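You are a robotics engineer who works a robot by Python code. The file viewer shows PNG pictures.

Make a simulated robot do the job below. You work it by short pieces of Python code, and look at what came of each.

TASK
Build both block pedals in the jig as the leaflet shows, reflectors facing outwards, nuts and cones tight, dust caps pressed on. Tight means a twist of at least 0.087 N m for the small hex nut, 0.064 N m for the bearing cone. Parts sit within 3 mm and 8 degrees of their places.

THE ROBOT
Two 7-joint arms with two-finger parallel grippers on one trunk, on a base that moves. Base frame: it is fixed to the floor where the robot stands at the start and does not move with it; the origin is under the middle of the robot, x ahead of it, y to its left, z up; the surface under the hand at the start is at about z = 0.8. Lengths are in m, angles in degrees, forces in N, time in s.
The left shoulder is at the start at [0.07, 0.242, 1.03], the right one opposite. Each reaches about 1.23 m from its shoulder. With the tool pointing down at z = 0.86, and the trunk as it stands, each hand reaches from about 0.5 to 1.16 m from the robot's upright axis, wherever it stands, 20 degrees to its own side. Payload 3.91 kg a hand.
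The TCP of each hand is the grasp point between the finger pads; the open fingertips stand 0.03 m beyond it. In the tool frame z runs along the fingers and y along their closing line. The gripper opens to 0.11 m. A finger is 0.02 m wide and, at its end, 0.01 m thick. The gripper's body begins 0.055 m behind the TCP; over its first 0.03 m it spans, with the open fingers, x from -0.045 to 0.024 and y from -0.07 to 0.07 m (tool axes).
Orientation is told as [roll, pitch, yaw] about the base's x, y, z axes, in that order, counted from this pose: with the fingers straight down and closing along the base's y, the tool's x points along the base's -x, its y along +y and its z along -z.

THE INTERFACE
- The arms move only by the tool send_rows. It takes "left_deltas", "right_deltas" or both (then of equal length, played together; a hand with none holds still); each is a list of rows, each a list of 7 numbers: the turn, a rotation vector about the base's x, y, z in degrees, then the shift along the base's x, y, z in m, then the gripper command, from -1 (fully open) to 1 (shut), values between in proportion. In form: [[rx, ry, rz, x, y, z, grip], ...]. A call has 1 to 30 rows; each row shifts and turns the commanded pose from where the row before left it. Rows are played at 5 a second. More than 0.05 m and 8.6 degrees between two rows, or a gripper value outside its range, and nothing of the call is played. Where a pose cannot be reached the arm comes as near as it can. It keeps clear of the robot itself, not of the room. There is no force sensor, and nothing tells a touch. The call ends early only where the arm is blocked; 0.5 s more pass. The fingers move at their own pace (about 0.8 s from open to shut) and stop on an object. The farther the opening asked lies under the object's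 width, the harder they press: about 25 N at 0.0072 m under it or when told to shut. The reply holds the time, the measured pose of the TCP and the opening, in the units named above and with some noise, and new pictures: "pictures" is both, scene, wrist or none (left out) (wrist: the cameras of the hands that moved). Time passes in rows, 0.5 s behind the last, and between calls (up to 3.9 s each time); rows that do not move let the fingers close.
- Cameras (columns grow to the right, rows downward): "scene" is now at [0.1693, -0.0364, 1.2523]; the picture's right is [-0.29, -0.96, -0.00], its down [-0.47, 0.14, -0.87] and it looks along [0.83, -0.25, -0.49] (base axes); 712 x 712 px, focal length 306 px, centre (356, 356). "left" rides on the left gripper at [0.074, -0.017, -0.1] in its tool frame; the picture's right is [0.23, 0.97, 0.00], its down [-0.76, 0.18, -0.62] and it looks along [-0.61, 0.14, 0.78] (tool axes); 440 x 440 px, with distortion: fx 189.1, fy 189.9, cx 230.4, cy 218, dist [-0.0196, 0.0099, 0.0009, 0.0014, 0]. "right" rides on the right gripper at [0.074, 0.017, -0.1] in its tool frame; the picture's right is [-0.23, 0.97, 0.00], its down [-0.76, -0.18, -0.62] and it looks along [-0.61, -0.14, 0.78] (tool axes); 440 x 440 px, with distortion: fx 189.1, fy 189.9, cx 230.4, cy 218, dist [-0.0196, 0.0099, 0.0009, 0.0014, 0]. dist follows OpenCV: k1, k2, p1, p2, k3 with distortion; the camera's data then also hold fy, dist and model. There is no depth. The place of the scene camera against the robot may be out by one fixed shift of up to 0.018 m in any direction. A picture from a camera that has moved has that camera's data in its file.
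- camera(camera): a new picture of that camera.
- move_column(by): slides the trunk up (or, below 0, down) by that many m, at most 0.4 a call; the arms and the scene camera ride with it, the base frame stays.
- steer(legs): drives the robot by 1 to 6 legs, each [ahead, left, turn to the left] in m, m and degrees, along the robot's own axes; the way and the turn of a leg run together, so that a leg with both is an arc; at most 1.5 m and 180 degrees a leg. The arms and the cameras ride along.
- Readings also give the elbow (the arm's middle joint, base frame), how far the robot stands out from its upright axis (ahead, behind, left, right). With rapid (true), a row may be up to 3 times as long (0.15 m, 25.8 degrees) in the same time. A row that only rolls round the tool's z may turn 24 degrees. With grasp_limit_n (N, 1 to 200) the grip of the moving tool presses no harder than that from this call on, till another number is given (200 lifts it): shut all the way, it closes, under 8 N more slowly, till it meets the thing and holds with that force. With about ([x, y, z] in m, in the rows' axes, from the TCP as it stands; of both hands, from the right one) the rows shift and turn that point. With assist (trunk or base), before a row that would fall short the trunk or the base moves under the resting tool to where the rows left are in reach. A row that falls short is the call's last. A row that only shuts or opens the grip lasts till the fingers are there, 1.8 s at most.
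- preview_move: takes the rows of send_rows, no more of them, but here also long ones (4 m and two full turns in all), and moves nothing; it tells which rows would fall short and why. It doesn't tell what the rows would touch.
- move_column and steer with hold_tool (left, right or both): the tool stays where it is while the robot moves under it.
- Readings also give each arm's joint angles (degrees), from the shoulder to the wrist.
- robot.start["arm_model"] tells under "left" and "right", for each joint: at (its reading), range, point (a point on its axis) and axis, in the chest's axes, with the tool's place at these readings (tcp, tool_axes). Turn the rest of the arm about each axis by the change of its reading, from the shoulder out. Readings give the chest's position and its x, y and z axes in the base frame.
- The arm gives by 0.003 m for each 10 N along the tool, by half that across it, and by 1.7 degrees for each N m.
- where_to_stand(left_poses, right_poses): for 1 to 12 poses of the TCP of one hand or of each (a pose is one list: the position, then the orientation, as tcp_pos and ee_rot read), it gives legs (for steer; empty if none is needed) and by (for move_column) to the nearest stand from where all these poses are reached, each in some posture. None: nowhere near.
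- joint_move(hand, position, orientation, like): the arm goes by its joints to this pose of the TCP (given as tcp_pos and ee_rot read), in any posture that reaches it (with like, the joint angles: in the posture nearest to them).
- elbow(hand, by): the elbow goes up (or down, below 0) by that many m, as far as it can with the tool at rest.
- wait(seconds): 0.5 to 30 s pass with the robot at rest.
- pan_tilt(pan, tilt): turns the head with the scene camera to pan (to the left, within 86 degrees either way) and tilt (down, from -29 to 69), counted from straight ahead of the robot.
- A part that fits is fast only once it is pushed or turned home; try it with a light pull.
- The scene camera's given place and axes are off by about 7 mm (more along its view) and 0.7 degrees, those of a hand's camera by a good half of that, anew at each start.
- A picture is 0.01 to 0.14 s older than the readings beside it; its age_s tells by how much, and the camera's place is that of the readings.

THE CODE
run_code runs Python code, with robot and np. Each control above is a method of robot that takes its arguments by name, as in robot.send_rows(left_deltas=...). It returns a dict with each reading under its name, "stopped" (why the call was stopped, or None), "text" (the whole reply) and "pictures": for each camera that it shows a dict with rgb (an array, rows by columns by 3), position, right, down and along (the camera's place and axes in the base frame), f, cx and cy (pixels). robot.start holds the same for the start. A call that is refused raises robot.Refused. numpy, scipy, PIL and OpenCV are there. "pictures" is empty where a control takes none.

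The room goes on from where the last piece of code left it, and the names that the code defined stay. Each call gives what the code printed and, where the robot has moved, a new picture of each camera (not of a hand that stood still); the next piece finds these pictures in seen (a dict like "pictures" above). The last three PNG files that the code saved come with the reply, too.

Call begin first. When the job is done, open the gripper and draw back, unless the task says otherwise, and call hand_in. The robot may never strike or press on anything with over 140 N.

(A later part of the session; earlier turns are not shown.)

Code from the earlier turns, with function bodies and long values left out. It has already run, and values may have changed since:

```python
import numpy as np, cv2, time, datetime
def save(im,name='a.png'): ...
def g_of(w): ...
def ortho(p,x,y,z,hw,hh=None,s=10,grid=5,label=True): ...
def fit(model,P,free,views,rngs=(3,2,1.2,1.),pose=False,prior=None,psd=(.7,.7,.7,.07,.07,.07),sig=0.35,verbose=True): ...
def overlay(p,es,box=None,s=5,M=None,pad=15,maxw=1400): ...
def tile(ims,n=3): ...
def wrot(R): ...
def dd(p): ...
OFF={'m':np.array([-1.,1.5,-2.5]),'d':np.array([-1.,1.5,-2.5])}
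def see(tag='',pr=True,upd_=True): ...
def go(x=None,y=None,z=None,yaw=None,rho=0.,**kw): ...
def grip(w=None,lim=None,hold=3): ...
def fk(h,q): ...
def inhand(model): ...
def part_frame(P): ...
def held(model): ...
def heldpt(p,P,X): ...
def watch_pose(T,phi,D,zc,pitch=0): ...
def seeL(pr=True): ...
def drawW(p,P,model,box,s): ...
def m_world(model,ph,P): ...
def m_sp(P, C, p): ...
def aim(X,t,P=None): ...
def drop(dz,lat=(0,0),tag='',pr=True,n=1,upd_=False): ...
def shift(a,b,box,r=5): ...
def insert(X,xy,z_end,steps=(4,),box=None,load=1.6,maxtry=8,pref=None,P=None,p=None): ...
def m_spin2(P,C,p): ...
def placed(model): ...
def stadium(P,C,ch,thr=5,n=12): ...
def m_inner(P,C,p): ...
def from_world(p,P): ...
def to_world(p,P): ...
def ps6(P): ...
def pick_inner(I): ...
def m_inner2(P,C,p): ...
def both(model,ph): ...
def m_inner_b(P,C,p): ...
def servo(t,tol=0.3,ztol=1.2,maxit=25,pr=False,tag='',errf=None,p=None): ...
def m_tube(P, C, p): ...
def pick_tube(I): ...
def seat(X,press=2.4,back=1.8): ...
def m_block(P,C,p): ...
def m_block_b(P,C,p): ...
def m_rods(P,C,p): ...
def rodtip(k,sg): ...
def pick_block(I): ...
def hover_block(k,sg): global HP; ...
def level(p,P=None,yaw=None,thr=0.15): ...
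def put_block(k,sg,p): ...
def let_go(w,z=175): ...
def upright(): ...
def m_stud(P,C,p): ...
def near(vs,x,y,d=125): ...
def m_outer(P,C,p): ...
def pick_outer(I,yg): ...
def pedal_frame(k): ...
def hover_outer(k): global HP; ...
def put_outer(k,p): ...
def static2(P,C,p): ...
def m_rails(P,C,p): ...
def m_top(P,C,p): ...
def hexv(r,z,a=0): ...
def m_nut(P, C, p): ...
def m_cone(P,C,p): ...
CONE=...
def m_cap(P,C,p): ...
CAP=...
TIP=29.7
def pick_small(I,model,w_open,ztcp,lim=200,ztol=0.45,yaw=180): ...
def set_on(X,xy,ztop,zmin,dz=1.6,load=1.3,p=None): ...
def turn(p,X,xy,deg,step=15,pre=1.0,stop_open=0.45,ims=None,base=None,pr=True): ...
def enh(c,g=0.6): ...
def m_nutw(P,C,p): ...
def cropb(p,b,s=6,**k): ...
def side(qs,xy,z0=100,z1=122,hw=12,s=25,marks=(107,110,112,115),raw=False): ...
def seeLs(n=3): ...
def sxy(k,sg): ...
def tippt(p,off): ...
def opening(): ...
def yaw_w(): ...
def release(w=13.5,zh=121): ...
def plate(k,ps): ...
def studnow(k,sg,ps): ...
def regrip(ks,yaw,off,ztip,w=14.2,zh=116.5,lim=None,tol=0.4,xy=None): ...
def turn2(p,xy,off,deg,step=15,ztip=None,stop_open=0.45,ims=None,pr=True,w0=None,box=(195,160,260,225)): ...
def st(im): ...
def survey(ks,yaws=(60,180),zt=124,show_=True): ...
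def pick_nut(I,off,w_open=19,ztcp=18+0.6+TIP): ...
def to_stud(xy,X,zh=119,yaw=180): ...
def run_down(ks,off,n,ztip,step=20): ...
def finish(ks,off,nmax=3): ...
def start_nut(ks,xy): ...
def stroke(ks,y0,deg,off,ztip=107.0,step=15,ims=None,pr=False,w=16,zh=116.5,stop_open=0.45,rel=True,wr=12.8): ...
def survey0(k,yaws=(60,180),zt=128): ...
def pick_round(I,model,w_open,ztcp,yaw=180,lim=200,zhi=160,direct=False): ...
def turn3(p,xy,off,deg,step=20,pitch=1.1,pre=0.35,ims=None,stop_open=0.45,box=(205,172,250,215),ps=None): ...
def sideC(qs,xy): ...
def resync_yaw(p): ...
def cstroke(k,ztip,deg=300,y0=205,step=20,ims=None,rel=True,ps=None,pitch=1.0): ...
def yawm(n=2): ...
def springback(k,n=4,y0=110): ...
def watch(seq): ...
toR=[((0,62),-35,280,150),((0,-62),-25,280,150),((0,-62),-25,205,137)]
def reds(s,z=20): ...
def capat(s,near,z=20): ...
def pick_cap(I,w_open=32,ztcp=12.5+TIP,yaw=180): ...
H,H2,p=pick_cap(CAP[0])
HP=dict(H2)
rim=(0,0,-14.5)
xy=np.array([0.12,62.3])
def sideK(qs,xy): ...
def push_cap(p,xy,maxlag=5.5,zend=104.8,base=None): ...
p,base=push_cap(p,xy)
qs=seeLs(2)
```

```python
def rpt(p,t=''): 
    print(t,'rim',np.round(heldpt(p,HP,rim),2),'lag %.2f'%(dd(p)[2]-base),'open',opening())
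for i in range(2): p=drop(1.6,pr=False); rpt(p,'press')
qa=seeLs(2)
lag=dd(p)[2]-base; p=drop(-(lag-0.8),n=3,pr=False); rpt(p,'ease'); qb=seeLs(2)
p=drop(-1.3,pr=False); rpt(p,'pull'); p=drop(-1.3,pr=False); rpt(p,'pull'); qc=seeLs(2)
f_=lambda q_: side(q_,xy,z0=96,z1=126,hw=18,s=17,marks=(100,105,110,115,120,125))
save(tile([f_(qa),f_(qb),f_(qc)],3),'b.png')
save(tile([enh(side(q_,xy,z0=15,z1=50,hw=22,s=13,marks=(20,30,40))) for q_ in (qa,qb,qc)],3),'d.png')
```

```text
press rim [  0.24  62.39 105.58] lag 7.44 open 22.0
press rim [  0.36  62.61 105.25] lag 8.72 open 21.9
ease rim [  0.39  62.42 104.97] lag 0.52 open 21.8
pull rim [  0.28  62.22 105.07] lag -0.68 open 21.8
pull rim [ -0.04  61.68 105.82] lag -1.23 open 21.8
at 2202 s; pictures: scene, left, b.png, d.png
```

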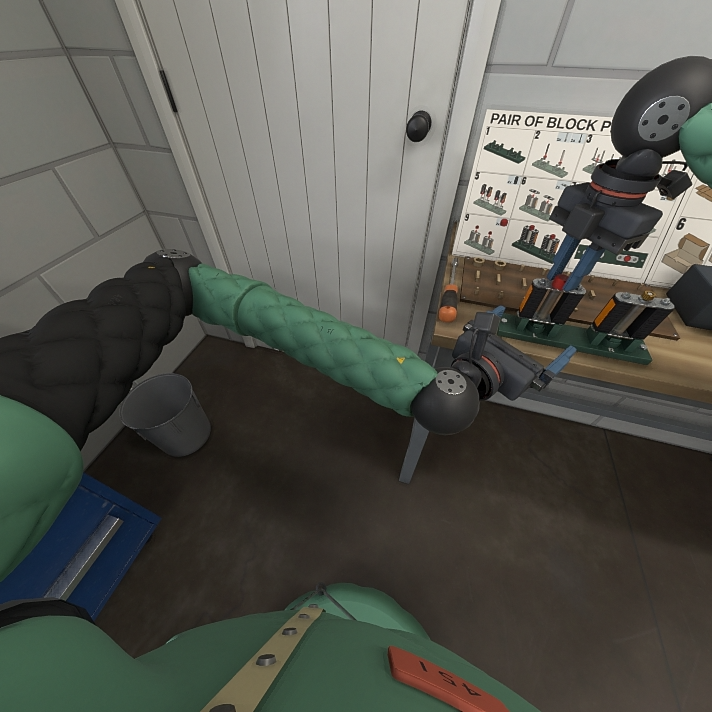

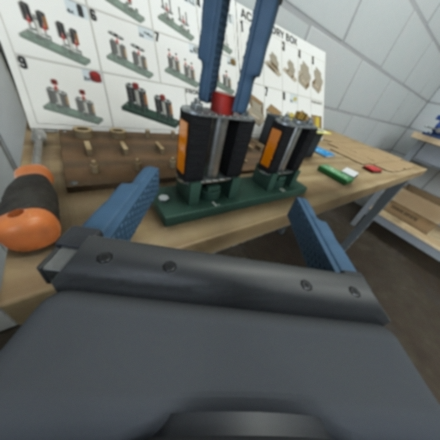

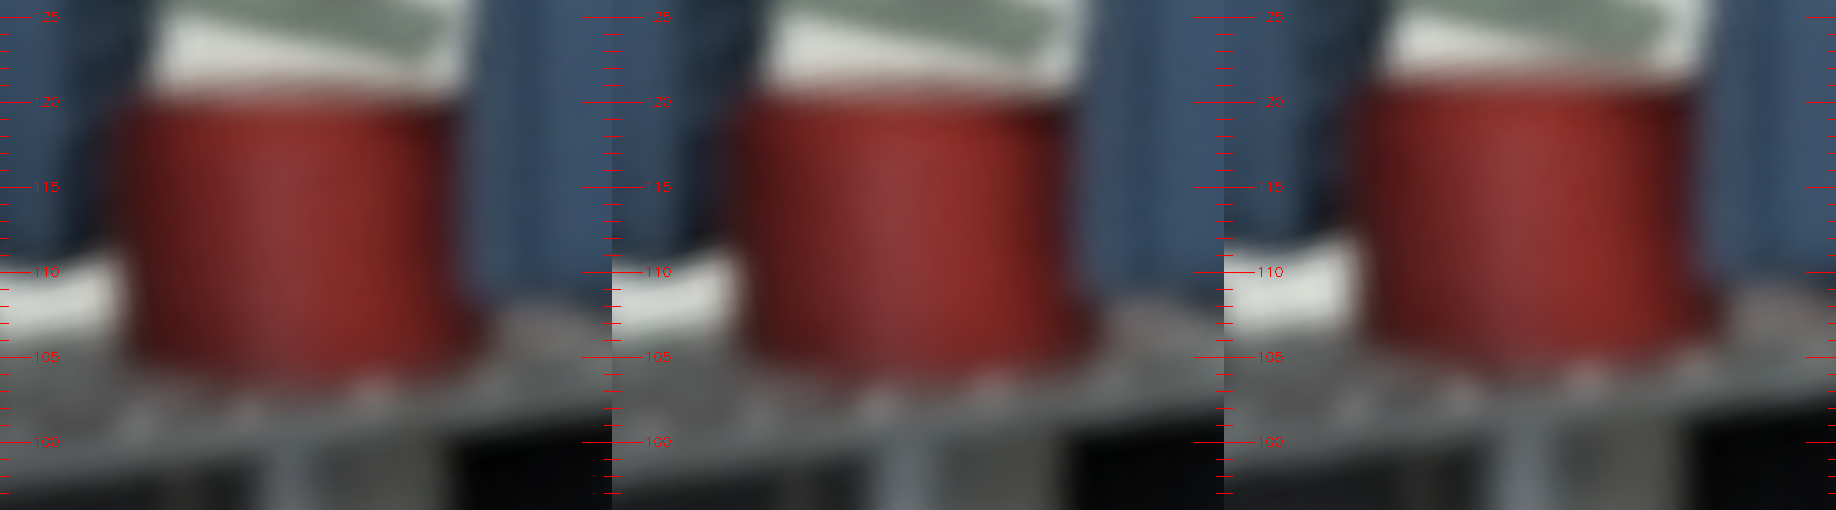

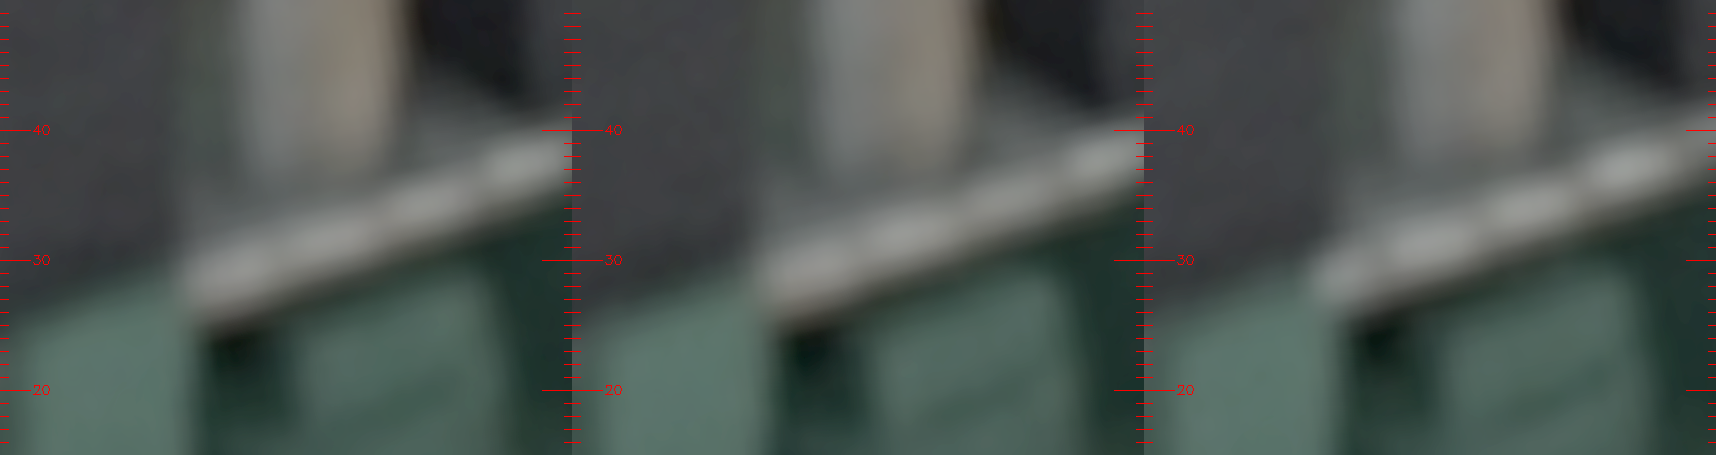

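```python
def cap_off(p):
    c=heldpt(p,HP,rim); p=drop(2.2,np.clip(np.array(xy)-c[:2],-.6,.6),pr=False); rpt(p,'down'); p=drop(3,pr=False); rpt(p,'press')
    lag=dd(p)[2]-base; p=drop(-(lag-0.7),n=2,pr=False); rpt(p,'ease')
    grip(27,hold=2); go(z=135+TIP,step=0.006,hold=1); return see()
p=cap_off(p); qs=seeLs(2); KL=qs; print(ps6(plate(0,[p])))
K=dict(CAP[0]); K.update(x=0,y=62,z=120); K=fit(placed(m_cap),K,['x','y'],[p],rngs=(2,1.2,1))
save(tile([f_(qa),f_(qs),cropb(p,[180,125,275,210],6)],3),'b.png')
print(reds(p))
```

```text
down rim [ -0.03  62.56 104.92] lag 0.07 open 21.8
press rim [  0.38  62.46 105.01] lag 3.16 open 21.8
ease rim [  0.17  62.77 105.05] lag 0.73 open 21.8
opening 27.0
id1955 cmd [ -7.28  53.32 166.84] tcp [ -0.2   62.76 164.95] d [ 7.08  9.44 -1.9 ] rot [ -0.25   0.02 130.18] sd [0.19 0.19 0.18] n237 m0.10
[  0.14  62.52 105.82  -0.1   -0.23   0.05]
x=-0.02(0.09) y=62.37(0.07) | n [40] med 0.09
[]
at 2206 s; pictures: scene, right, b.png
```

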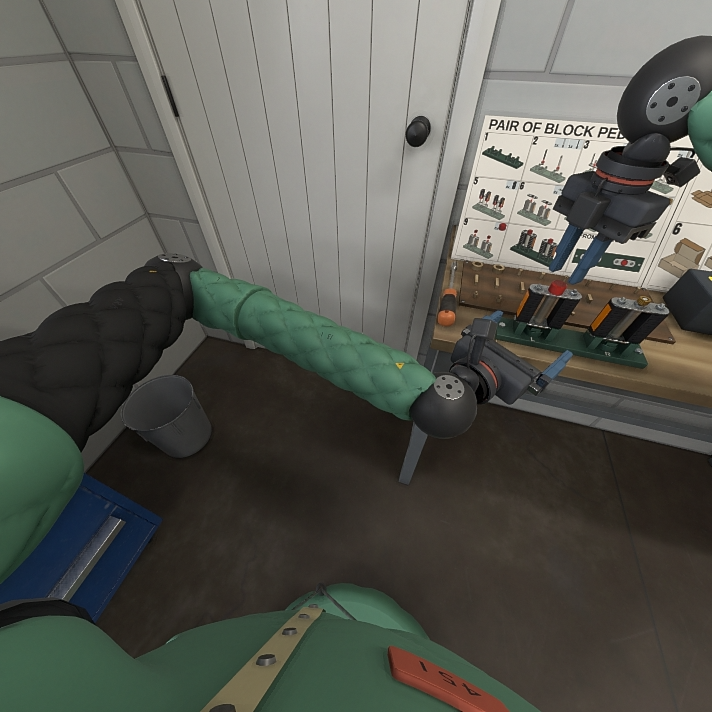

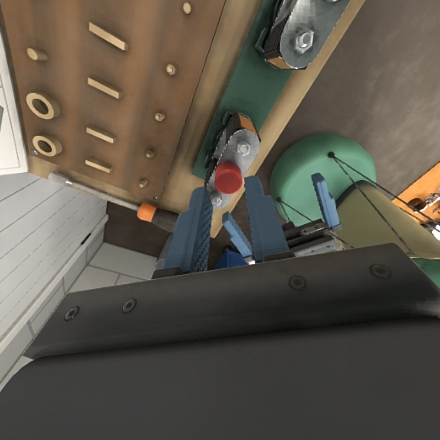

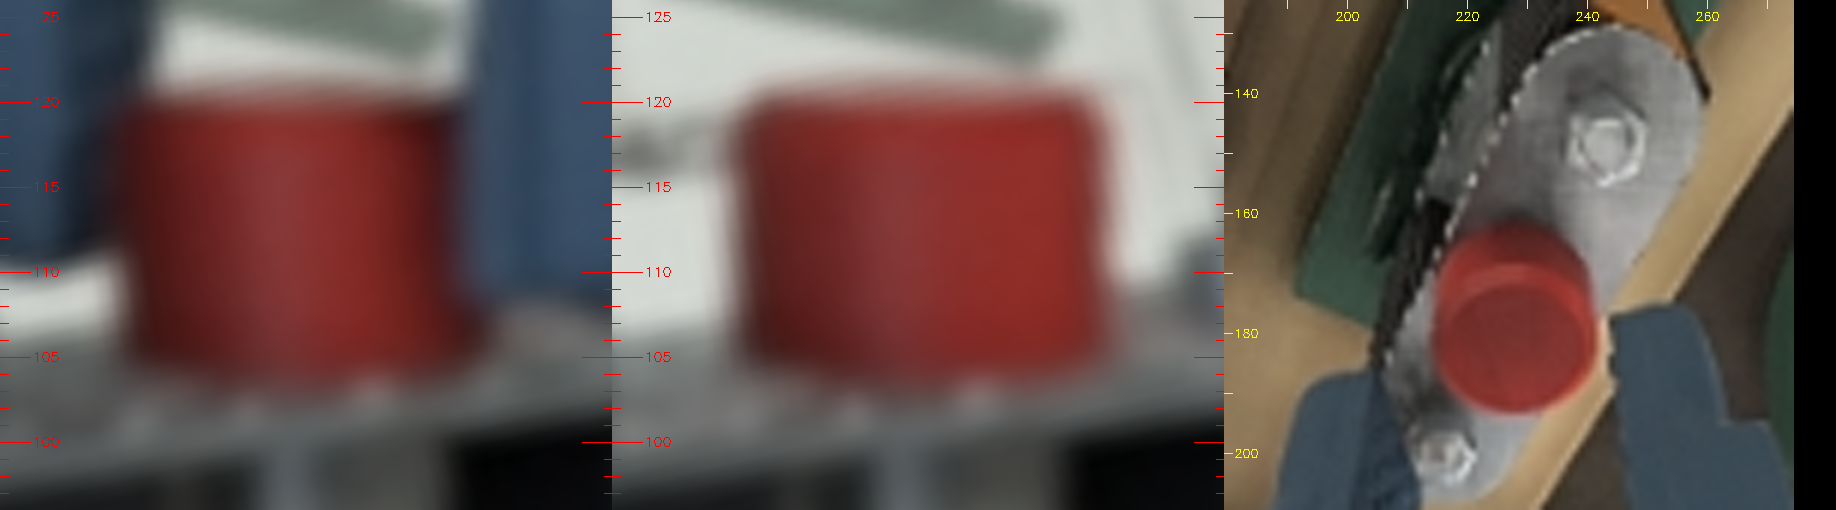

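```python
go(z=172,hold=0); watch(toR)
go(-6,-62,168,130,grip=g_of(0.034),hold=2); v=see(); print(ps6(plate(1,[v])))
Kc=dict(CONE[0]); Kc.update(x=0,y=-62,z=117.8); Kc=fit(placed(m_cone),Kc,['x','y'],[v],rngs=(2,1.2,1))
go(85,-149,168,180,hold=0); go(z=125); p=see(); print(reds(p))
save(ortho(p,120,-170,20,130,100,s=5,grid=10),'o.png')
```

```text
None [-2.9  2.3  0.6]
None [-3.   1.8  1.8]
None [-0.2  0.7 -0.1]
id1958 cmd [-13.12 -71.73 170.04] tcp [ -5.73 -61.42 168.09] d [ 7.39 10.31 -1.95] rot [ -0.19  -0.09 130.23] sd [0.16 0.13 0.17] n323 m0.08
[ -0.45 -61.93 105.85  -0.36  -0.41   0.39]
x=-0.29(0.09) y=-61.77(0.09) | n [41] med 0.18
id1959 cmd [  77.77 -158.97  127.01] tcp [  83.29 -148.62  123.28] d [ 5.52 10.35 -3.73] rot [  -0.22   -0.07 -179.65] sd [0.13 0.09 0.13] n317 m0.14
[(89, -149, 423)]
at 2217 s; pictures: scene, right, left, o.png
```

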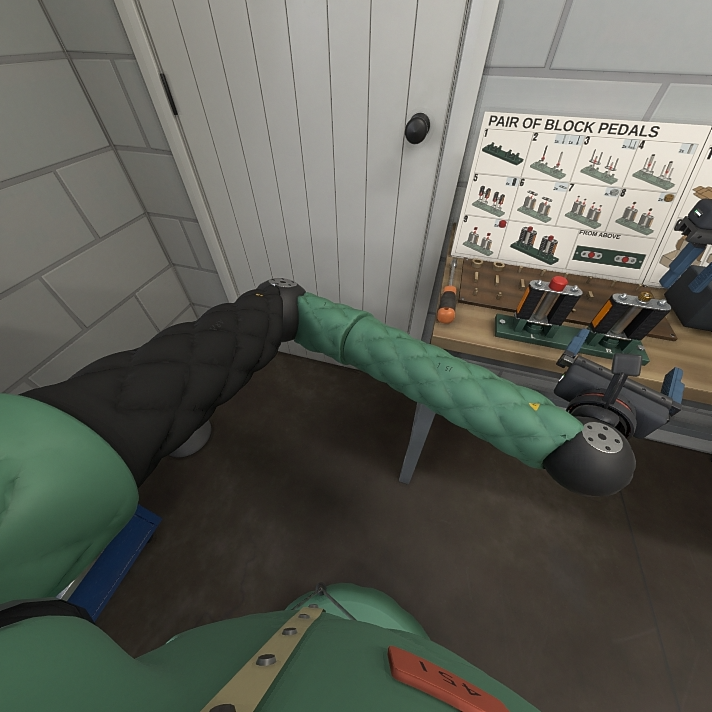

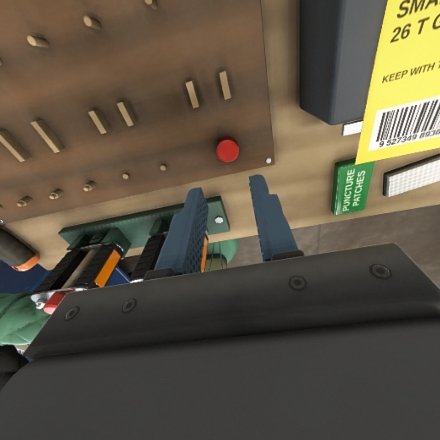

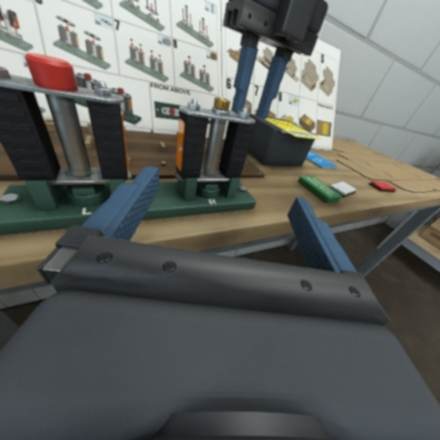

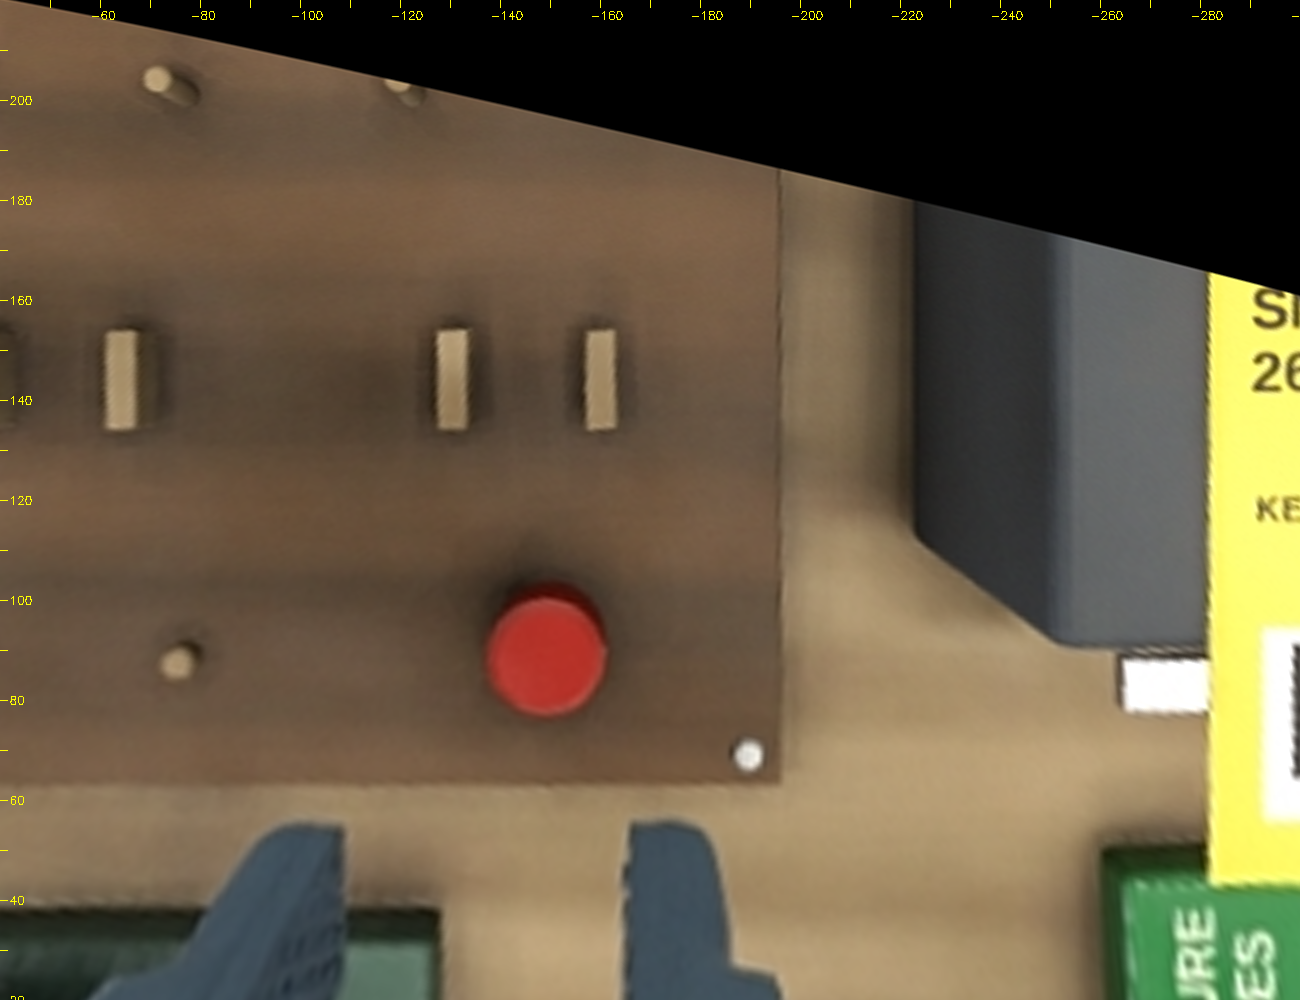

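```python
CAP[1].update(z=22.5,h=14.5)
H,H2,p=pick_cap(CAP[1])
```

```text
servo it 3 err [0.2  0.77 0.32] id1963 cmd [  81.57 -159.43   67.03] tcp [  89.22 -150.52   63.88] d [ 7.65  8.91 -3.15] rot [   0.24   -0.05 -179.56] sd [0.1  0.06 0.1 ] n209 m0.15
x=89.33(0.09) y=-149.22(0.08) | n [40] med 0.14
servo it 1 err [-0.04 -0.19 -0.56] id1965 cmd [  82.11 -159.31   45.03] tcp [  89.37 -149.38   42.76] d [ 7.26  9.93 -2.27] rot [   0.21   -0.03 -179.55] sd [0.08 0.06 0.1 ] n159 m0.15
opening 22.2
id1966 cmd [  82.11 -159.31   45.03] tcp [  89.17 -149.47   42.85] d [ 7.06  9.84 -2.18] rot [   0.19   -0.12 -179.57] sd [0.09 0.06 0.1 ] n161 m0.16
from pick [ -0.2   -0.32 -20.35   0.19   0.3  179.57]
id1967 cmd [  82.11 -159.31   66.68] tcp [  89.38 -149.13   64.21] d [ 7.27 10.19 -2.47] rot [   0.16   -0.12 -179.56] sd [0.1  0.06 0.1 ] n211 m0.16
22.2
x=-0.11(0.08) y=-0.31(0.08) | n [36] med 0.12
at 2225 s; pictures: scene, right, left, k.png
```

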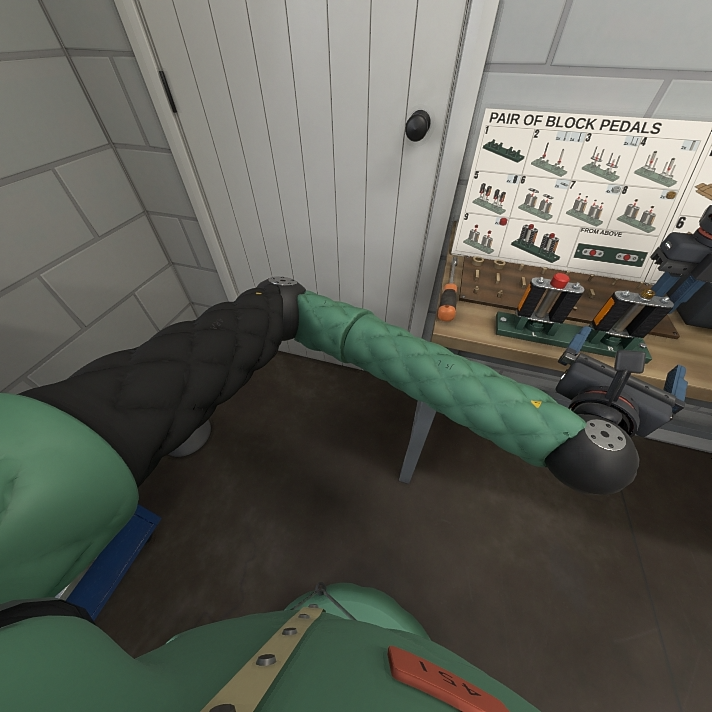

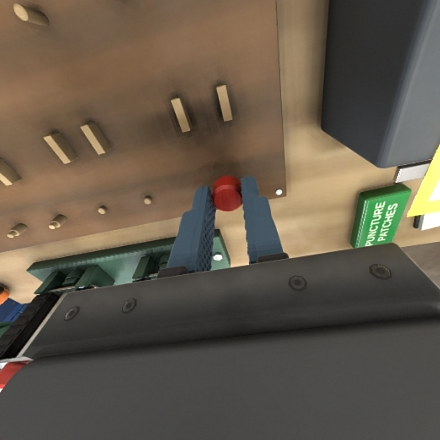

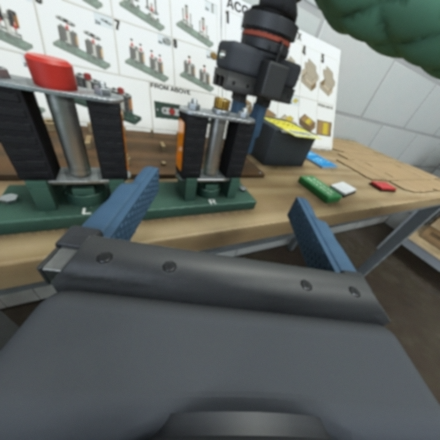

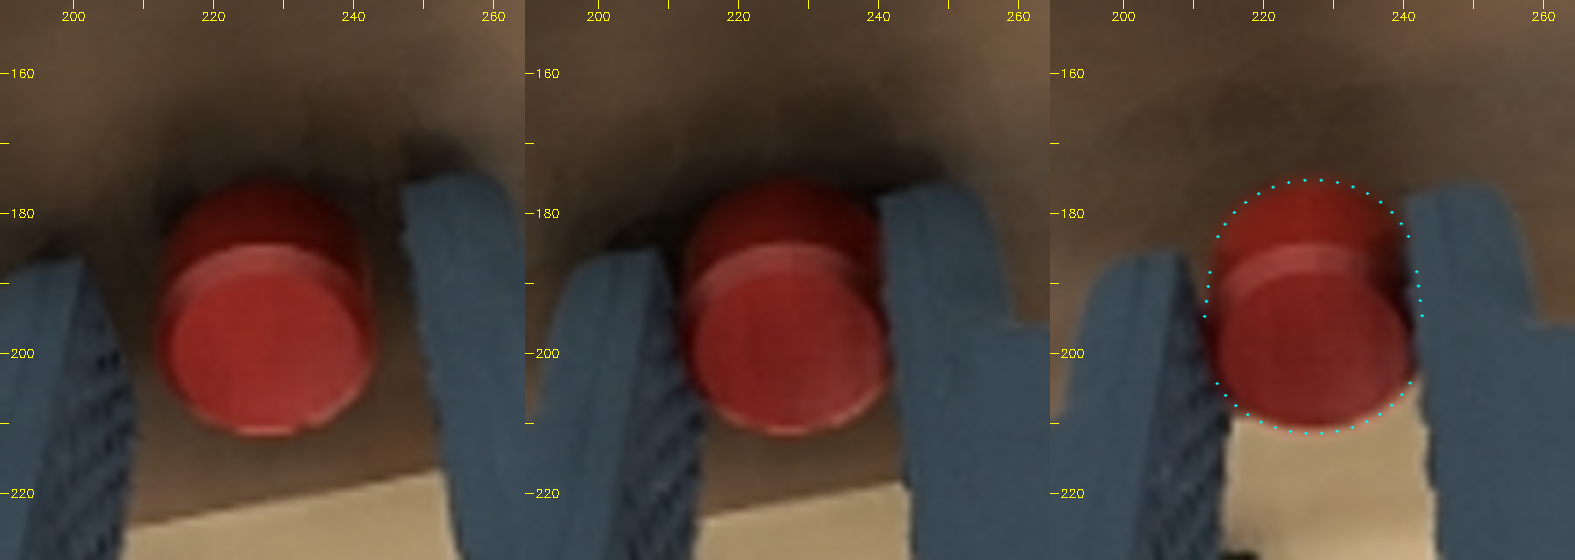

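```python
HP=dict(H2); HP.update(x=-0.15,y=-0.32,rx=0,ry=0,rz=180)
xy=np.array([-0.35,-61.87])
go(z=175,hold=0); go(xy[0],xy[1],175,130,hold=0); go(z=122+14.5-HP['z'],step=0.008); p=see()
p=servo((0,0,0),0.3,0.8,errf=aim(rim,(xy[0],xy[1],120.5)),p=p); q0=seeLs(1); print(heldpt(p,HP,rim),ps6(plate(1,[p])))
p,base=push_cap(p,xy,maxlag=6.5); qa=seeLs(2)
save(tile([sideK(q0,xy),sideK(qa,xy)],2),'b.png')
```

```text
id1968 cmd [ -7.58 -71.81 159.33] tcp [ -0.57 -63.59 157.  ] d [ 7.01  8.22 -2.33] rot [  0.07  -0.26 130.24] sd [0.17 0.12 0.17] n308 m0.08
servo it 25 err [-0.02 -0.44 -0.71] id1993 cmd [ -8.08 -70.91 157.58] tcp [ -0.57 -61.59 156.06] d [ 7.52  9.32 -1.52] rot [  0.05  -0.2  130.23] sd [0.17 0.12 0.17] n310 m0.07
[ -0.3268 -61.4301 121.2051] [ -0.25 -61.68 105.85  -0.36  -0.41   0.88]
  at [ -0.33 -61.43 121.21] lag 0.14 open 22.2 slip (array([0., 0.]), 1.0) rp [ 0.05 -0.2 ]
  at [ -0.3  -61.91 118.24] lag 0.17 open 22.2 slip (array([-0.125,  0.   ]), 0.97) rp [ 0.07 -0.28]
  at [ -0.74 -61.03 115.25] lag 0.18 open 22.2 slip (array([-0.125,  0.   ]), 0.97) rp [ 0.06 -0.21]
  at [  0.21 -61.1  111.36] lag -0.70 open 22.2 slip (array([0.   , 0.125]), 0.92) rp [ 0.01 -0.21]
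  at [  0.24 -62.43 110.54] lag 0.07 open 22.2 slip (array([0.125, 0.375]), 0.87) rp [ 0.   -0.28]
  at [ -0.05 -62.28 109.4 ] lag 0.54 open 22.2 slip (array([0.25 , 0.375]), 0.84) rp [ 0.   -0.27]
  at [ -0.52 -61.53 107.63] lag 0.37 open 22.2 slip (array([0.5  , 0.375]), 0.8) rp [ 0.02 -0.18]
  at [  0.21 -62.12 106.11] lag 0.44 open 22.2 slip (array([0.625, 0.25 ]), 0.79) rp [ 0.09 -0.3 ]
  at [ -0.19 -61.79 106.03] lag 1.96 open 22.2 slip (array([0.625, 0.25 ]), 0.79) rp [ 0.04 -0.09]
  at [ -0.27 -61.92 105.94] lag 3.48 open 22.2 slip (array([0.625, 0.25 ]), 0.79) rp [-0.06 -0.1 ]
  at [ -0.27 -61.85 105.89] lag 5.03 open 22.2 slip (array([0.625, 0.25 ]), 0.79) rp [-0.06 -0.08]
  at [ -0.42 -61.79 105.83] lag 6.56 open 22.2 slip (array([0.75, 0.25]), 0.78) rp [-0.12  0.03]
at 2250 s; pictures: scene, right, b.png
```

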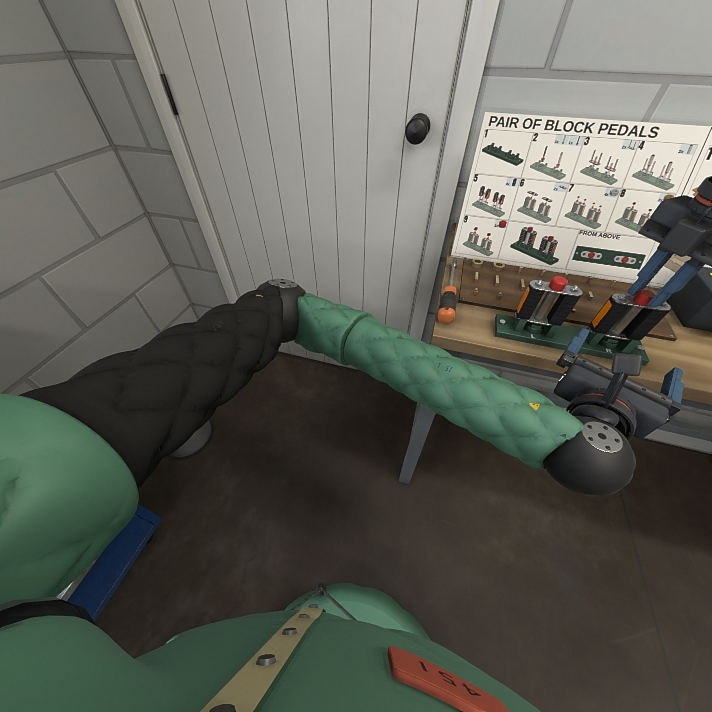

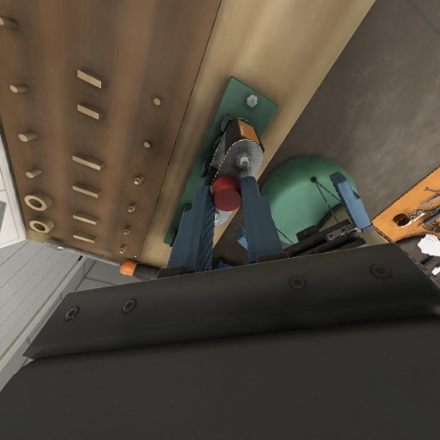

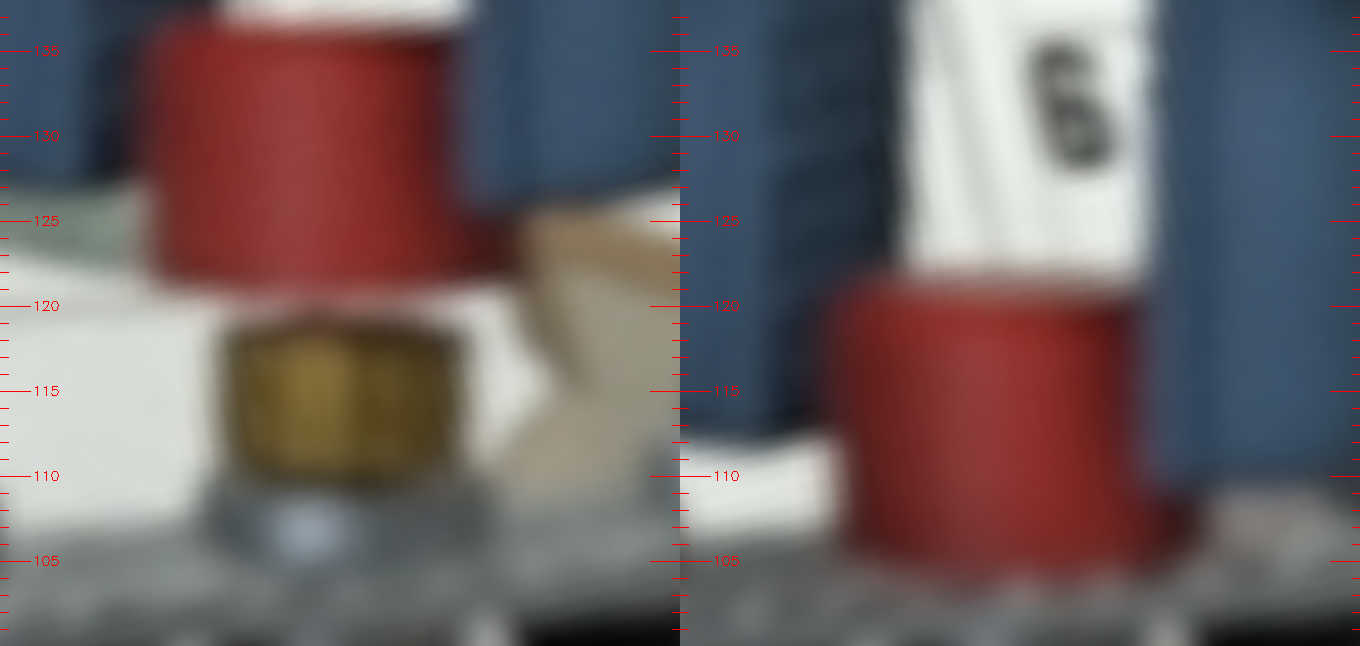

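```python
p=drop(1.8,pr=False); rpt(p,'press')
qa=seeLs(2)
lag=dd(p)[2]-base; p=drop(-(lag-0.8),n=3,pr=False); rpt(p,'ease'); qb=seeLs(2); z0=heldpt(p,HP,rim)[2]
for i in range(3):
    p=drop(-1.3,pr=False); rpt(p,'pull')
    if heldpt(p,HP,rim)[2]>z0+0.6: break
qc=seeLs(2)
save(tile([f_(qa),f_(qb),f_(qc)],3),'b.png')
save(tile([enh(side(q_,xy,z0=15,z1=50,hw=22,s=13,marks=(20,30,40))) for q_ in (qa,qb,qc)],3),'d.png')
def vshift(qa,qb,zr,ur,hw=18,s=10):
    A=side(qa,xy,z0=zr[0],z1=zr[1],hw=hw,s=s,raw=True)[:,ur[0]:ur[1]].astype(np.float32); B=side(qb,xy,z0=zr[0]-3,z1=zr[1]+3,hw=hw,s=s,raw=True)[:,ur[0]:ur[1]].astype(np.float32)
    m=cv2.matchTemplate(B,A,cv2.TM_CCOEFF_NORMED); return round(3-m.argmax()/s,2)
print('rise: cap top',vshift(qb,qc,(116,124),(140,220)),'outer plate',vshift(qb,qc,(95,102.5),(20,120)),'inner plate',vshift(qb,qc,(27,39),(100,260)))
```

```text
press rim [ -0.54 -61.88 105.5 ] lag 8.03 open 22.0
ease rim [ -0.91 -61.74 105.41] lag 0.71 open 22.1
pull rim [ -0.75 -61.85 105.62] lag -0.38 open 22.1
pull rim [ -0.95 -61.45 106.09] lag -1.21 open 22.1
rise: cap top 0.3 outer plate 0.2 inner plate 0.2
at 2252 s; pictures: scene, b.png, d.png
```

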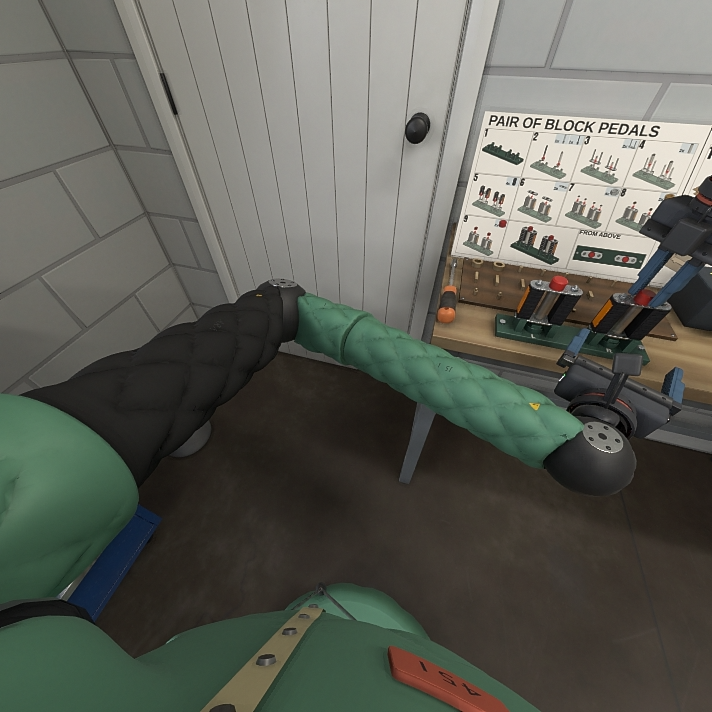

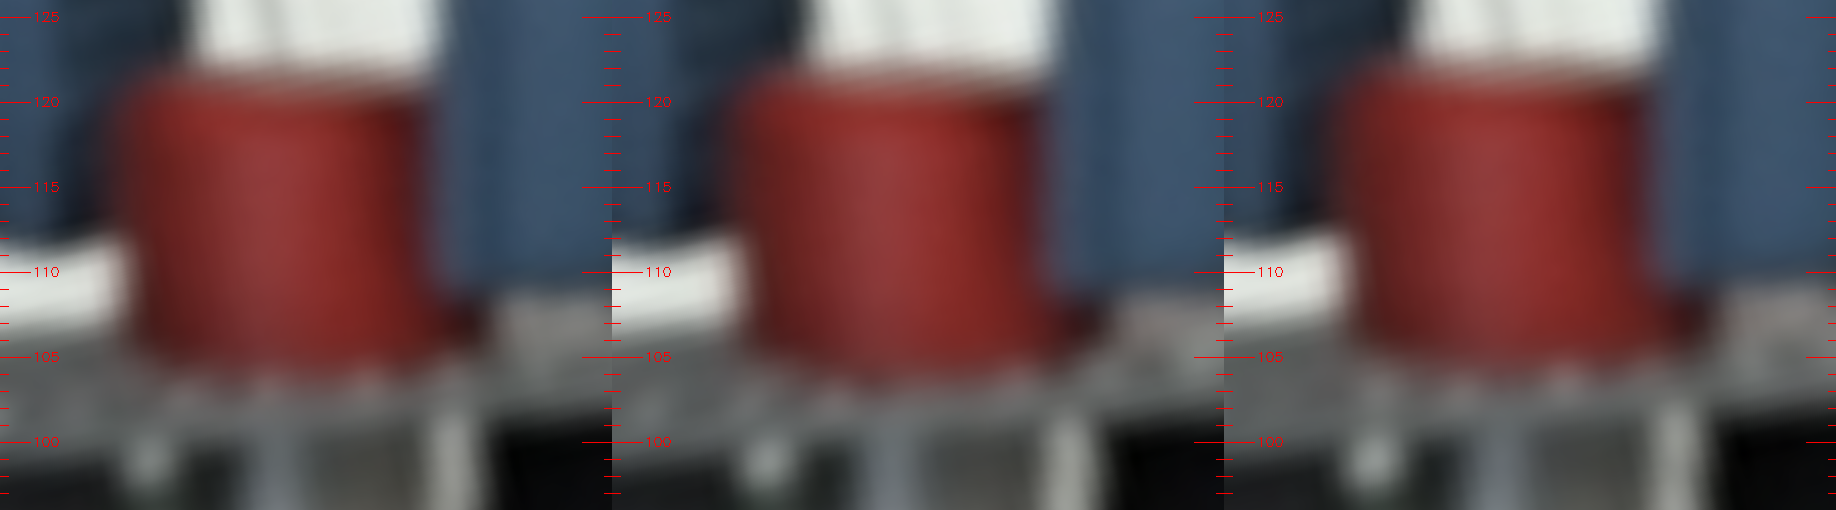

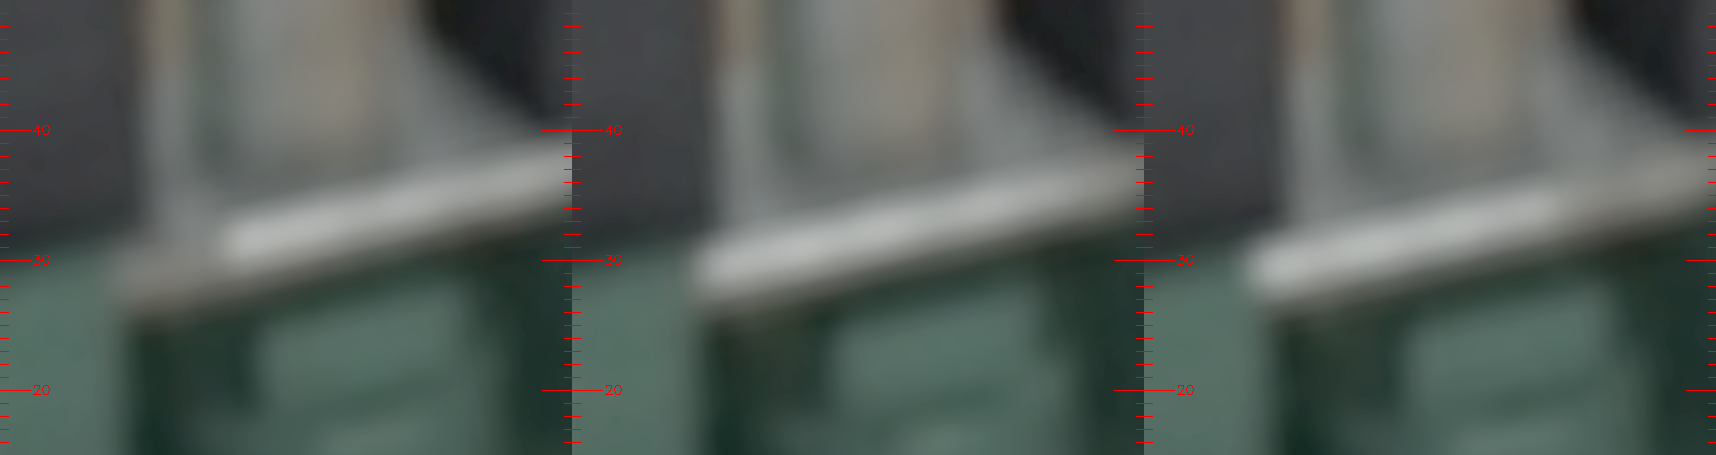

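```python
p=drop(-1.3,(0.3,0),pr=False); rpt(p,'pull'); qc=seeLs(2)
print('rise: cap top',vshift(qb,qc,(116,124),(140,220)),'outer plate',vshift(qb,qc,(95,102.5),(20,120)),'inner plate',vshift(qb,qc,(27,39),(100,260)))
p=drop(1.3,pr=False); xy=np.array([-0.1,-61.9]); p=cap_off(p); qs=seeLs(2); KR=qs; print(ps6(plate(1,[p])))
print('after: cap top',vshift(qb,qs,(116,124),(140,220)),'outer plate',vshift(qb,qs,(95,102.5),(20,120)),'inner plate',vshift(qb,qs,(27,39),(100,260)))
K=dict(CAP[0]); K.update(x=0,y=-62,z=120); K=fit(placed(m_cap),K,['x','y'],[p],rngs=(2,1.2,1))
save(tile([f_(qc),f_(qs),cropb(p,[180,125,275,210],6)],3),'b.png')
```

```text
pull rim [ -0.58 -61.88 107.12] lag -1.48 open 22.1
rise: cap top 1.4 outer plate 1.1 inner plate 1.6
down rim [ -0.06 -61.35 105.55] lag 0.45 open 22.1
press rim [ -0.44 -61.26 105.45] lag 3.35 open 22.1
ease rim [ -0.17 -61.89 105.56] lag 0.80 open 22.1
opening 27.0
id2025 cmd [ -7.94 -71.25 166.36] tcp [ -0.53 -62.5  163.7 ] d [ 7.4   8.75 -2.66] rot [  0.08   0.02 130.21] sd [0.18 0.13 0.17] n319 m0.08
[  0.16 -62.07 105.85  -0.36  -0.41   0.41]
after: cap top -0.2 outer plate 0.1 inner plate 0.1
x=-0.19(0.08) y=-61.97(0.08) | n [39] med 0.11
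at 2257 s; pictures: scene, right, b.png
```

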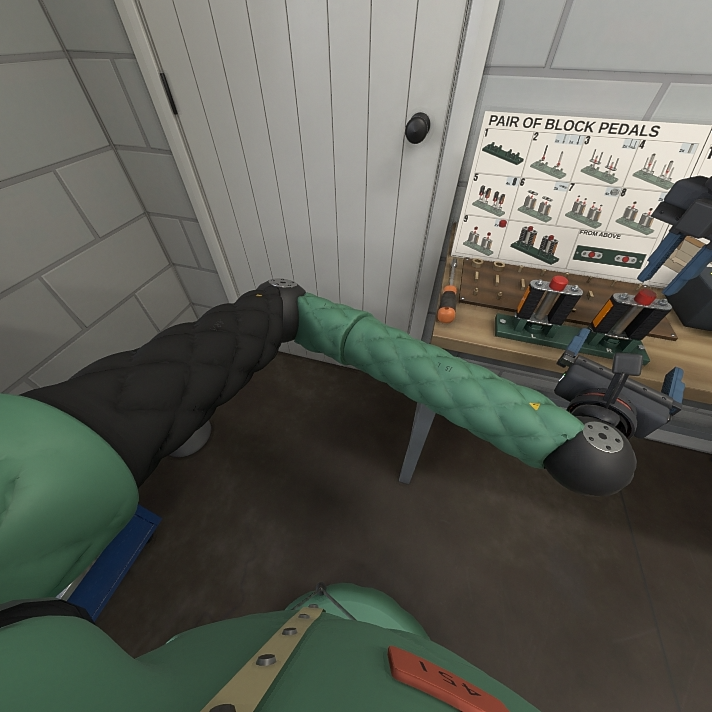

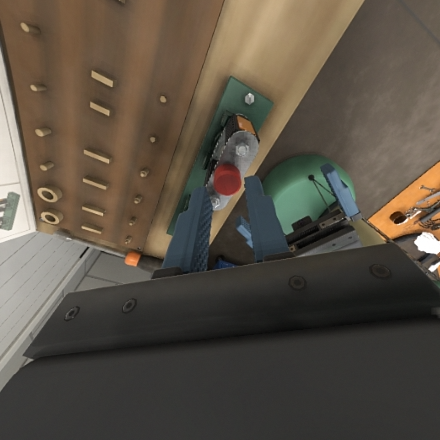

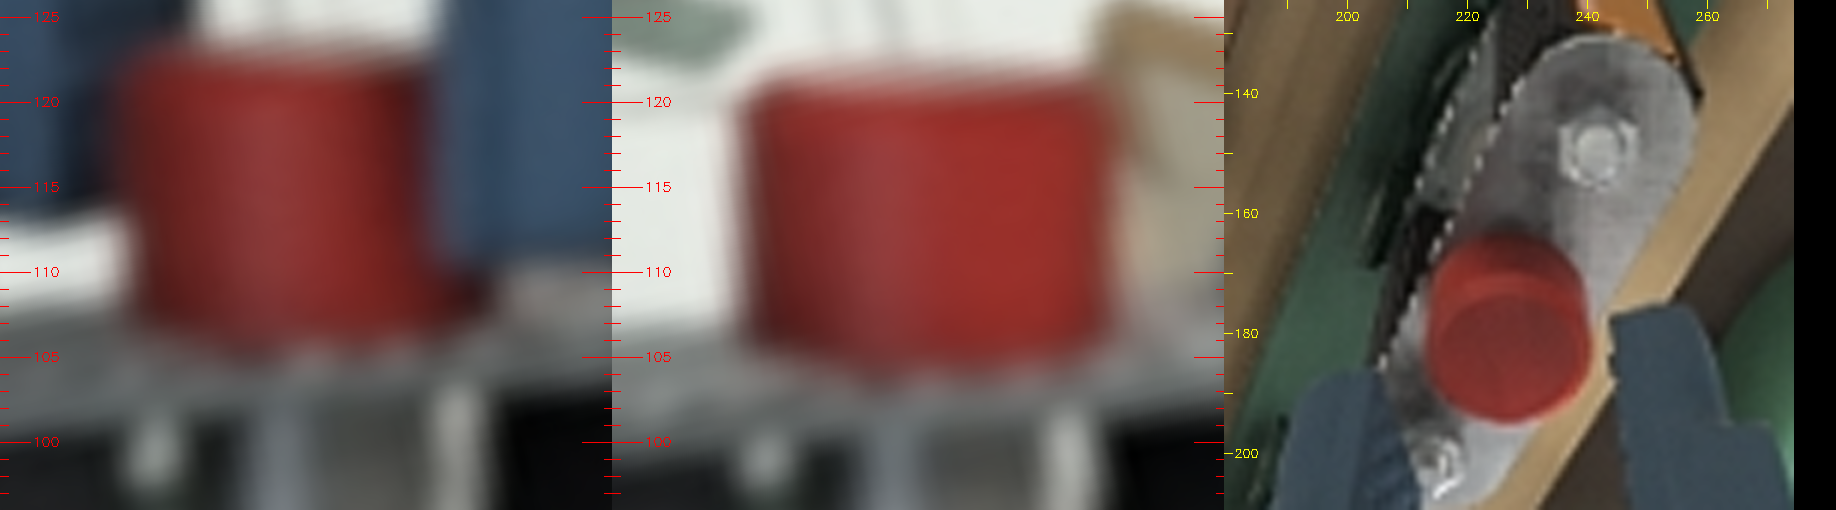

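```python
go(z=185,grip=-1,hold=0); go(-25,0,185,180); v1=see()
for k in (0,1): print('plate',k,ps6(plate(k,[v1])))
go(25,0,185,0); v2=see()
for k in (0,1): print('plate',k,ps6(plate(k,[v2])))
go(0,-110,190,90); v3=see()
go(0,110,190,-90); v4=see()
save(tile([enh(cropb(s,[90,40,370,250],3,grid=0),.8) for s in (v1,v2,v3,v4)],2),'o.png')
```

```text
id2028 cmd [-32.44  -9.   187.06] tcp [-26.36  -1.32 183.46] d [ 6.09  7.68 -3.6 ] rot [  -0.23   -0.28 -179.51] sd [0.21 0.24 0.16] n194 m0.12
plate 0 [  0.43  62.31 105.82  -0.1   -0.23  -0.24]
plate 1 [  0.07 -62.11 105.85  -0.36  -0.41   0.14]
id2029 cmd [ 18.1   -8.48 187.68] tcp [ 25.02   2.87 183.84] d [ 6.92 11.35 -3.84] rot [0.02 0.11 0.28] sd [0.18 0.18 0.12] n395 m0.13
plate 0 [  0.06  62.36 105.82  -0.1   -0.23  -0.39]
plate 1 [ -0.34 -61.75 105.85  -0.36  -0.41  -0.52]
id2030 cmd [  -6.91 -119.62  193.14] tcp [   2.17 -109.64  190.96] d [ 9.07  9.99 -2.19] rot [-0.05 -0.23 90.38] sd [0.15 0.15 0.18] n451 m0.13
id2031 cmd [ -7.77 100.23 192.76] tcp [  2.12 111.26 190.94] d [ 9.9  11.03 -1.82] rot [  0.24   0.03 -89.84] sd [0.19 0.17 0.17] n306 m0.10
at 2274 s; pictures: scene, right, o.png
```

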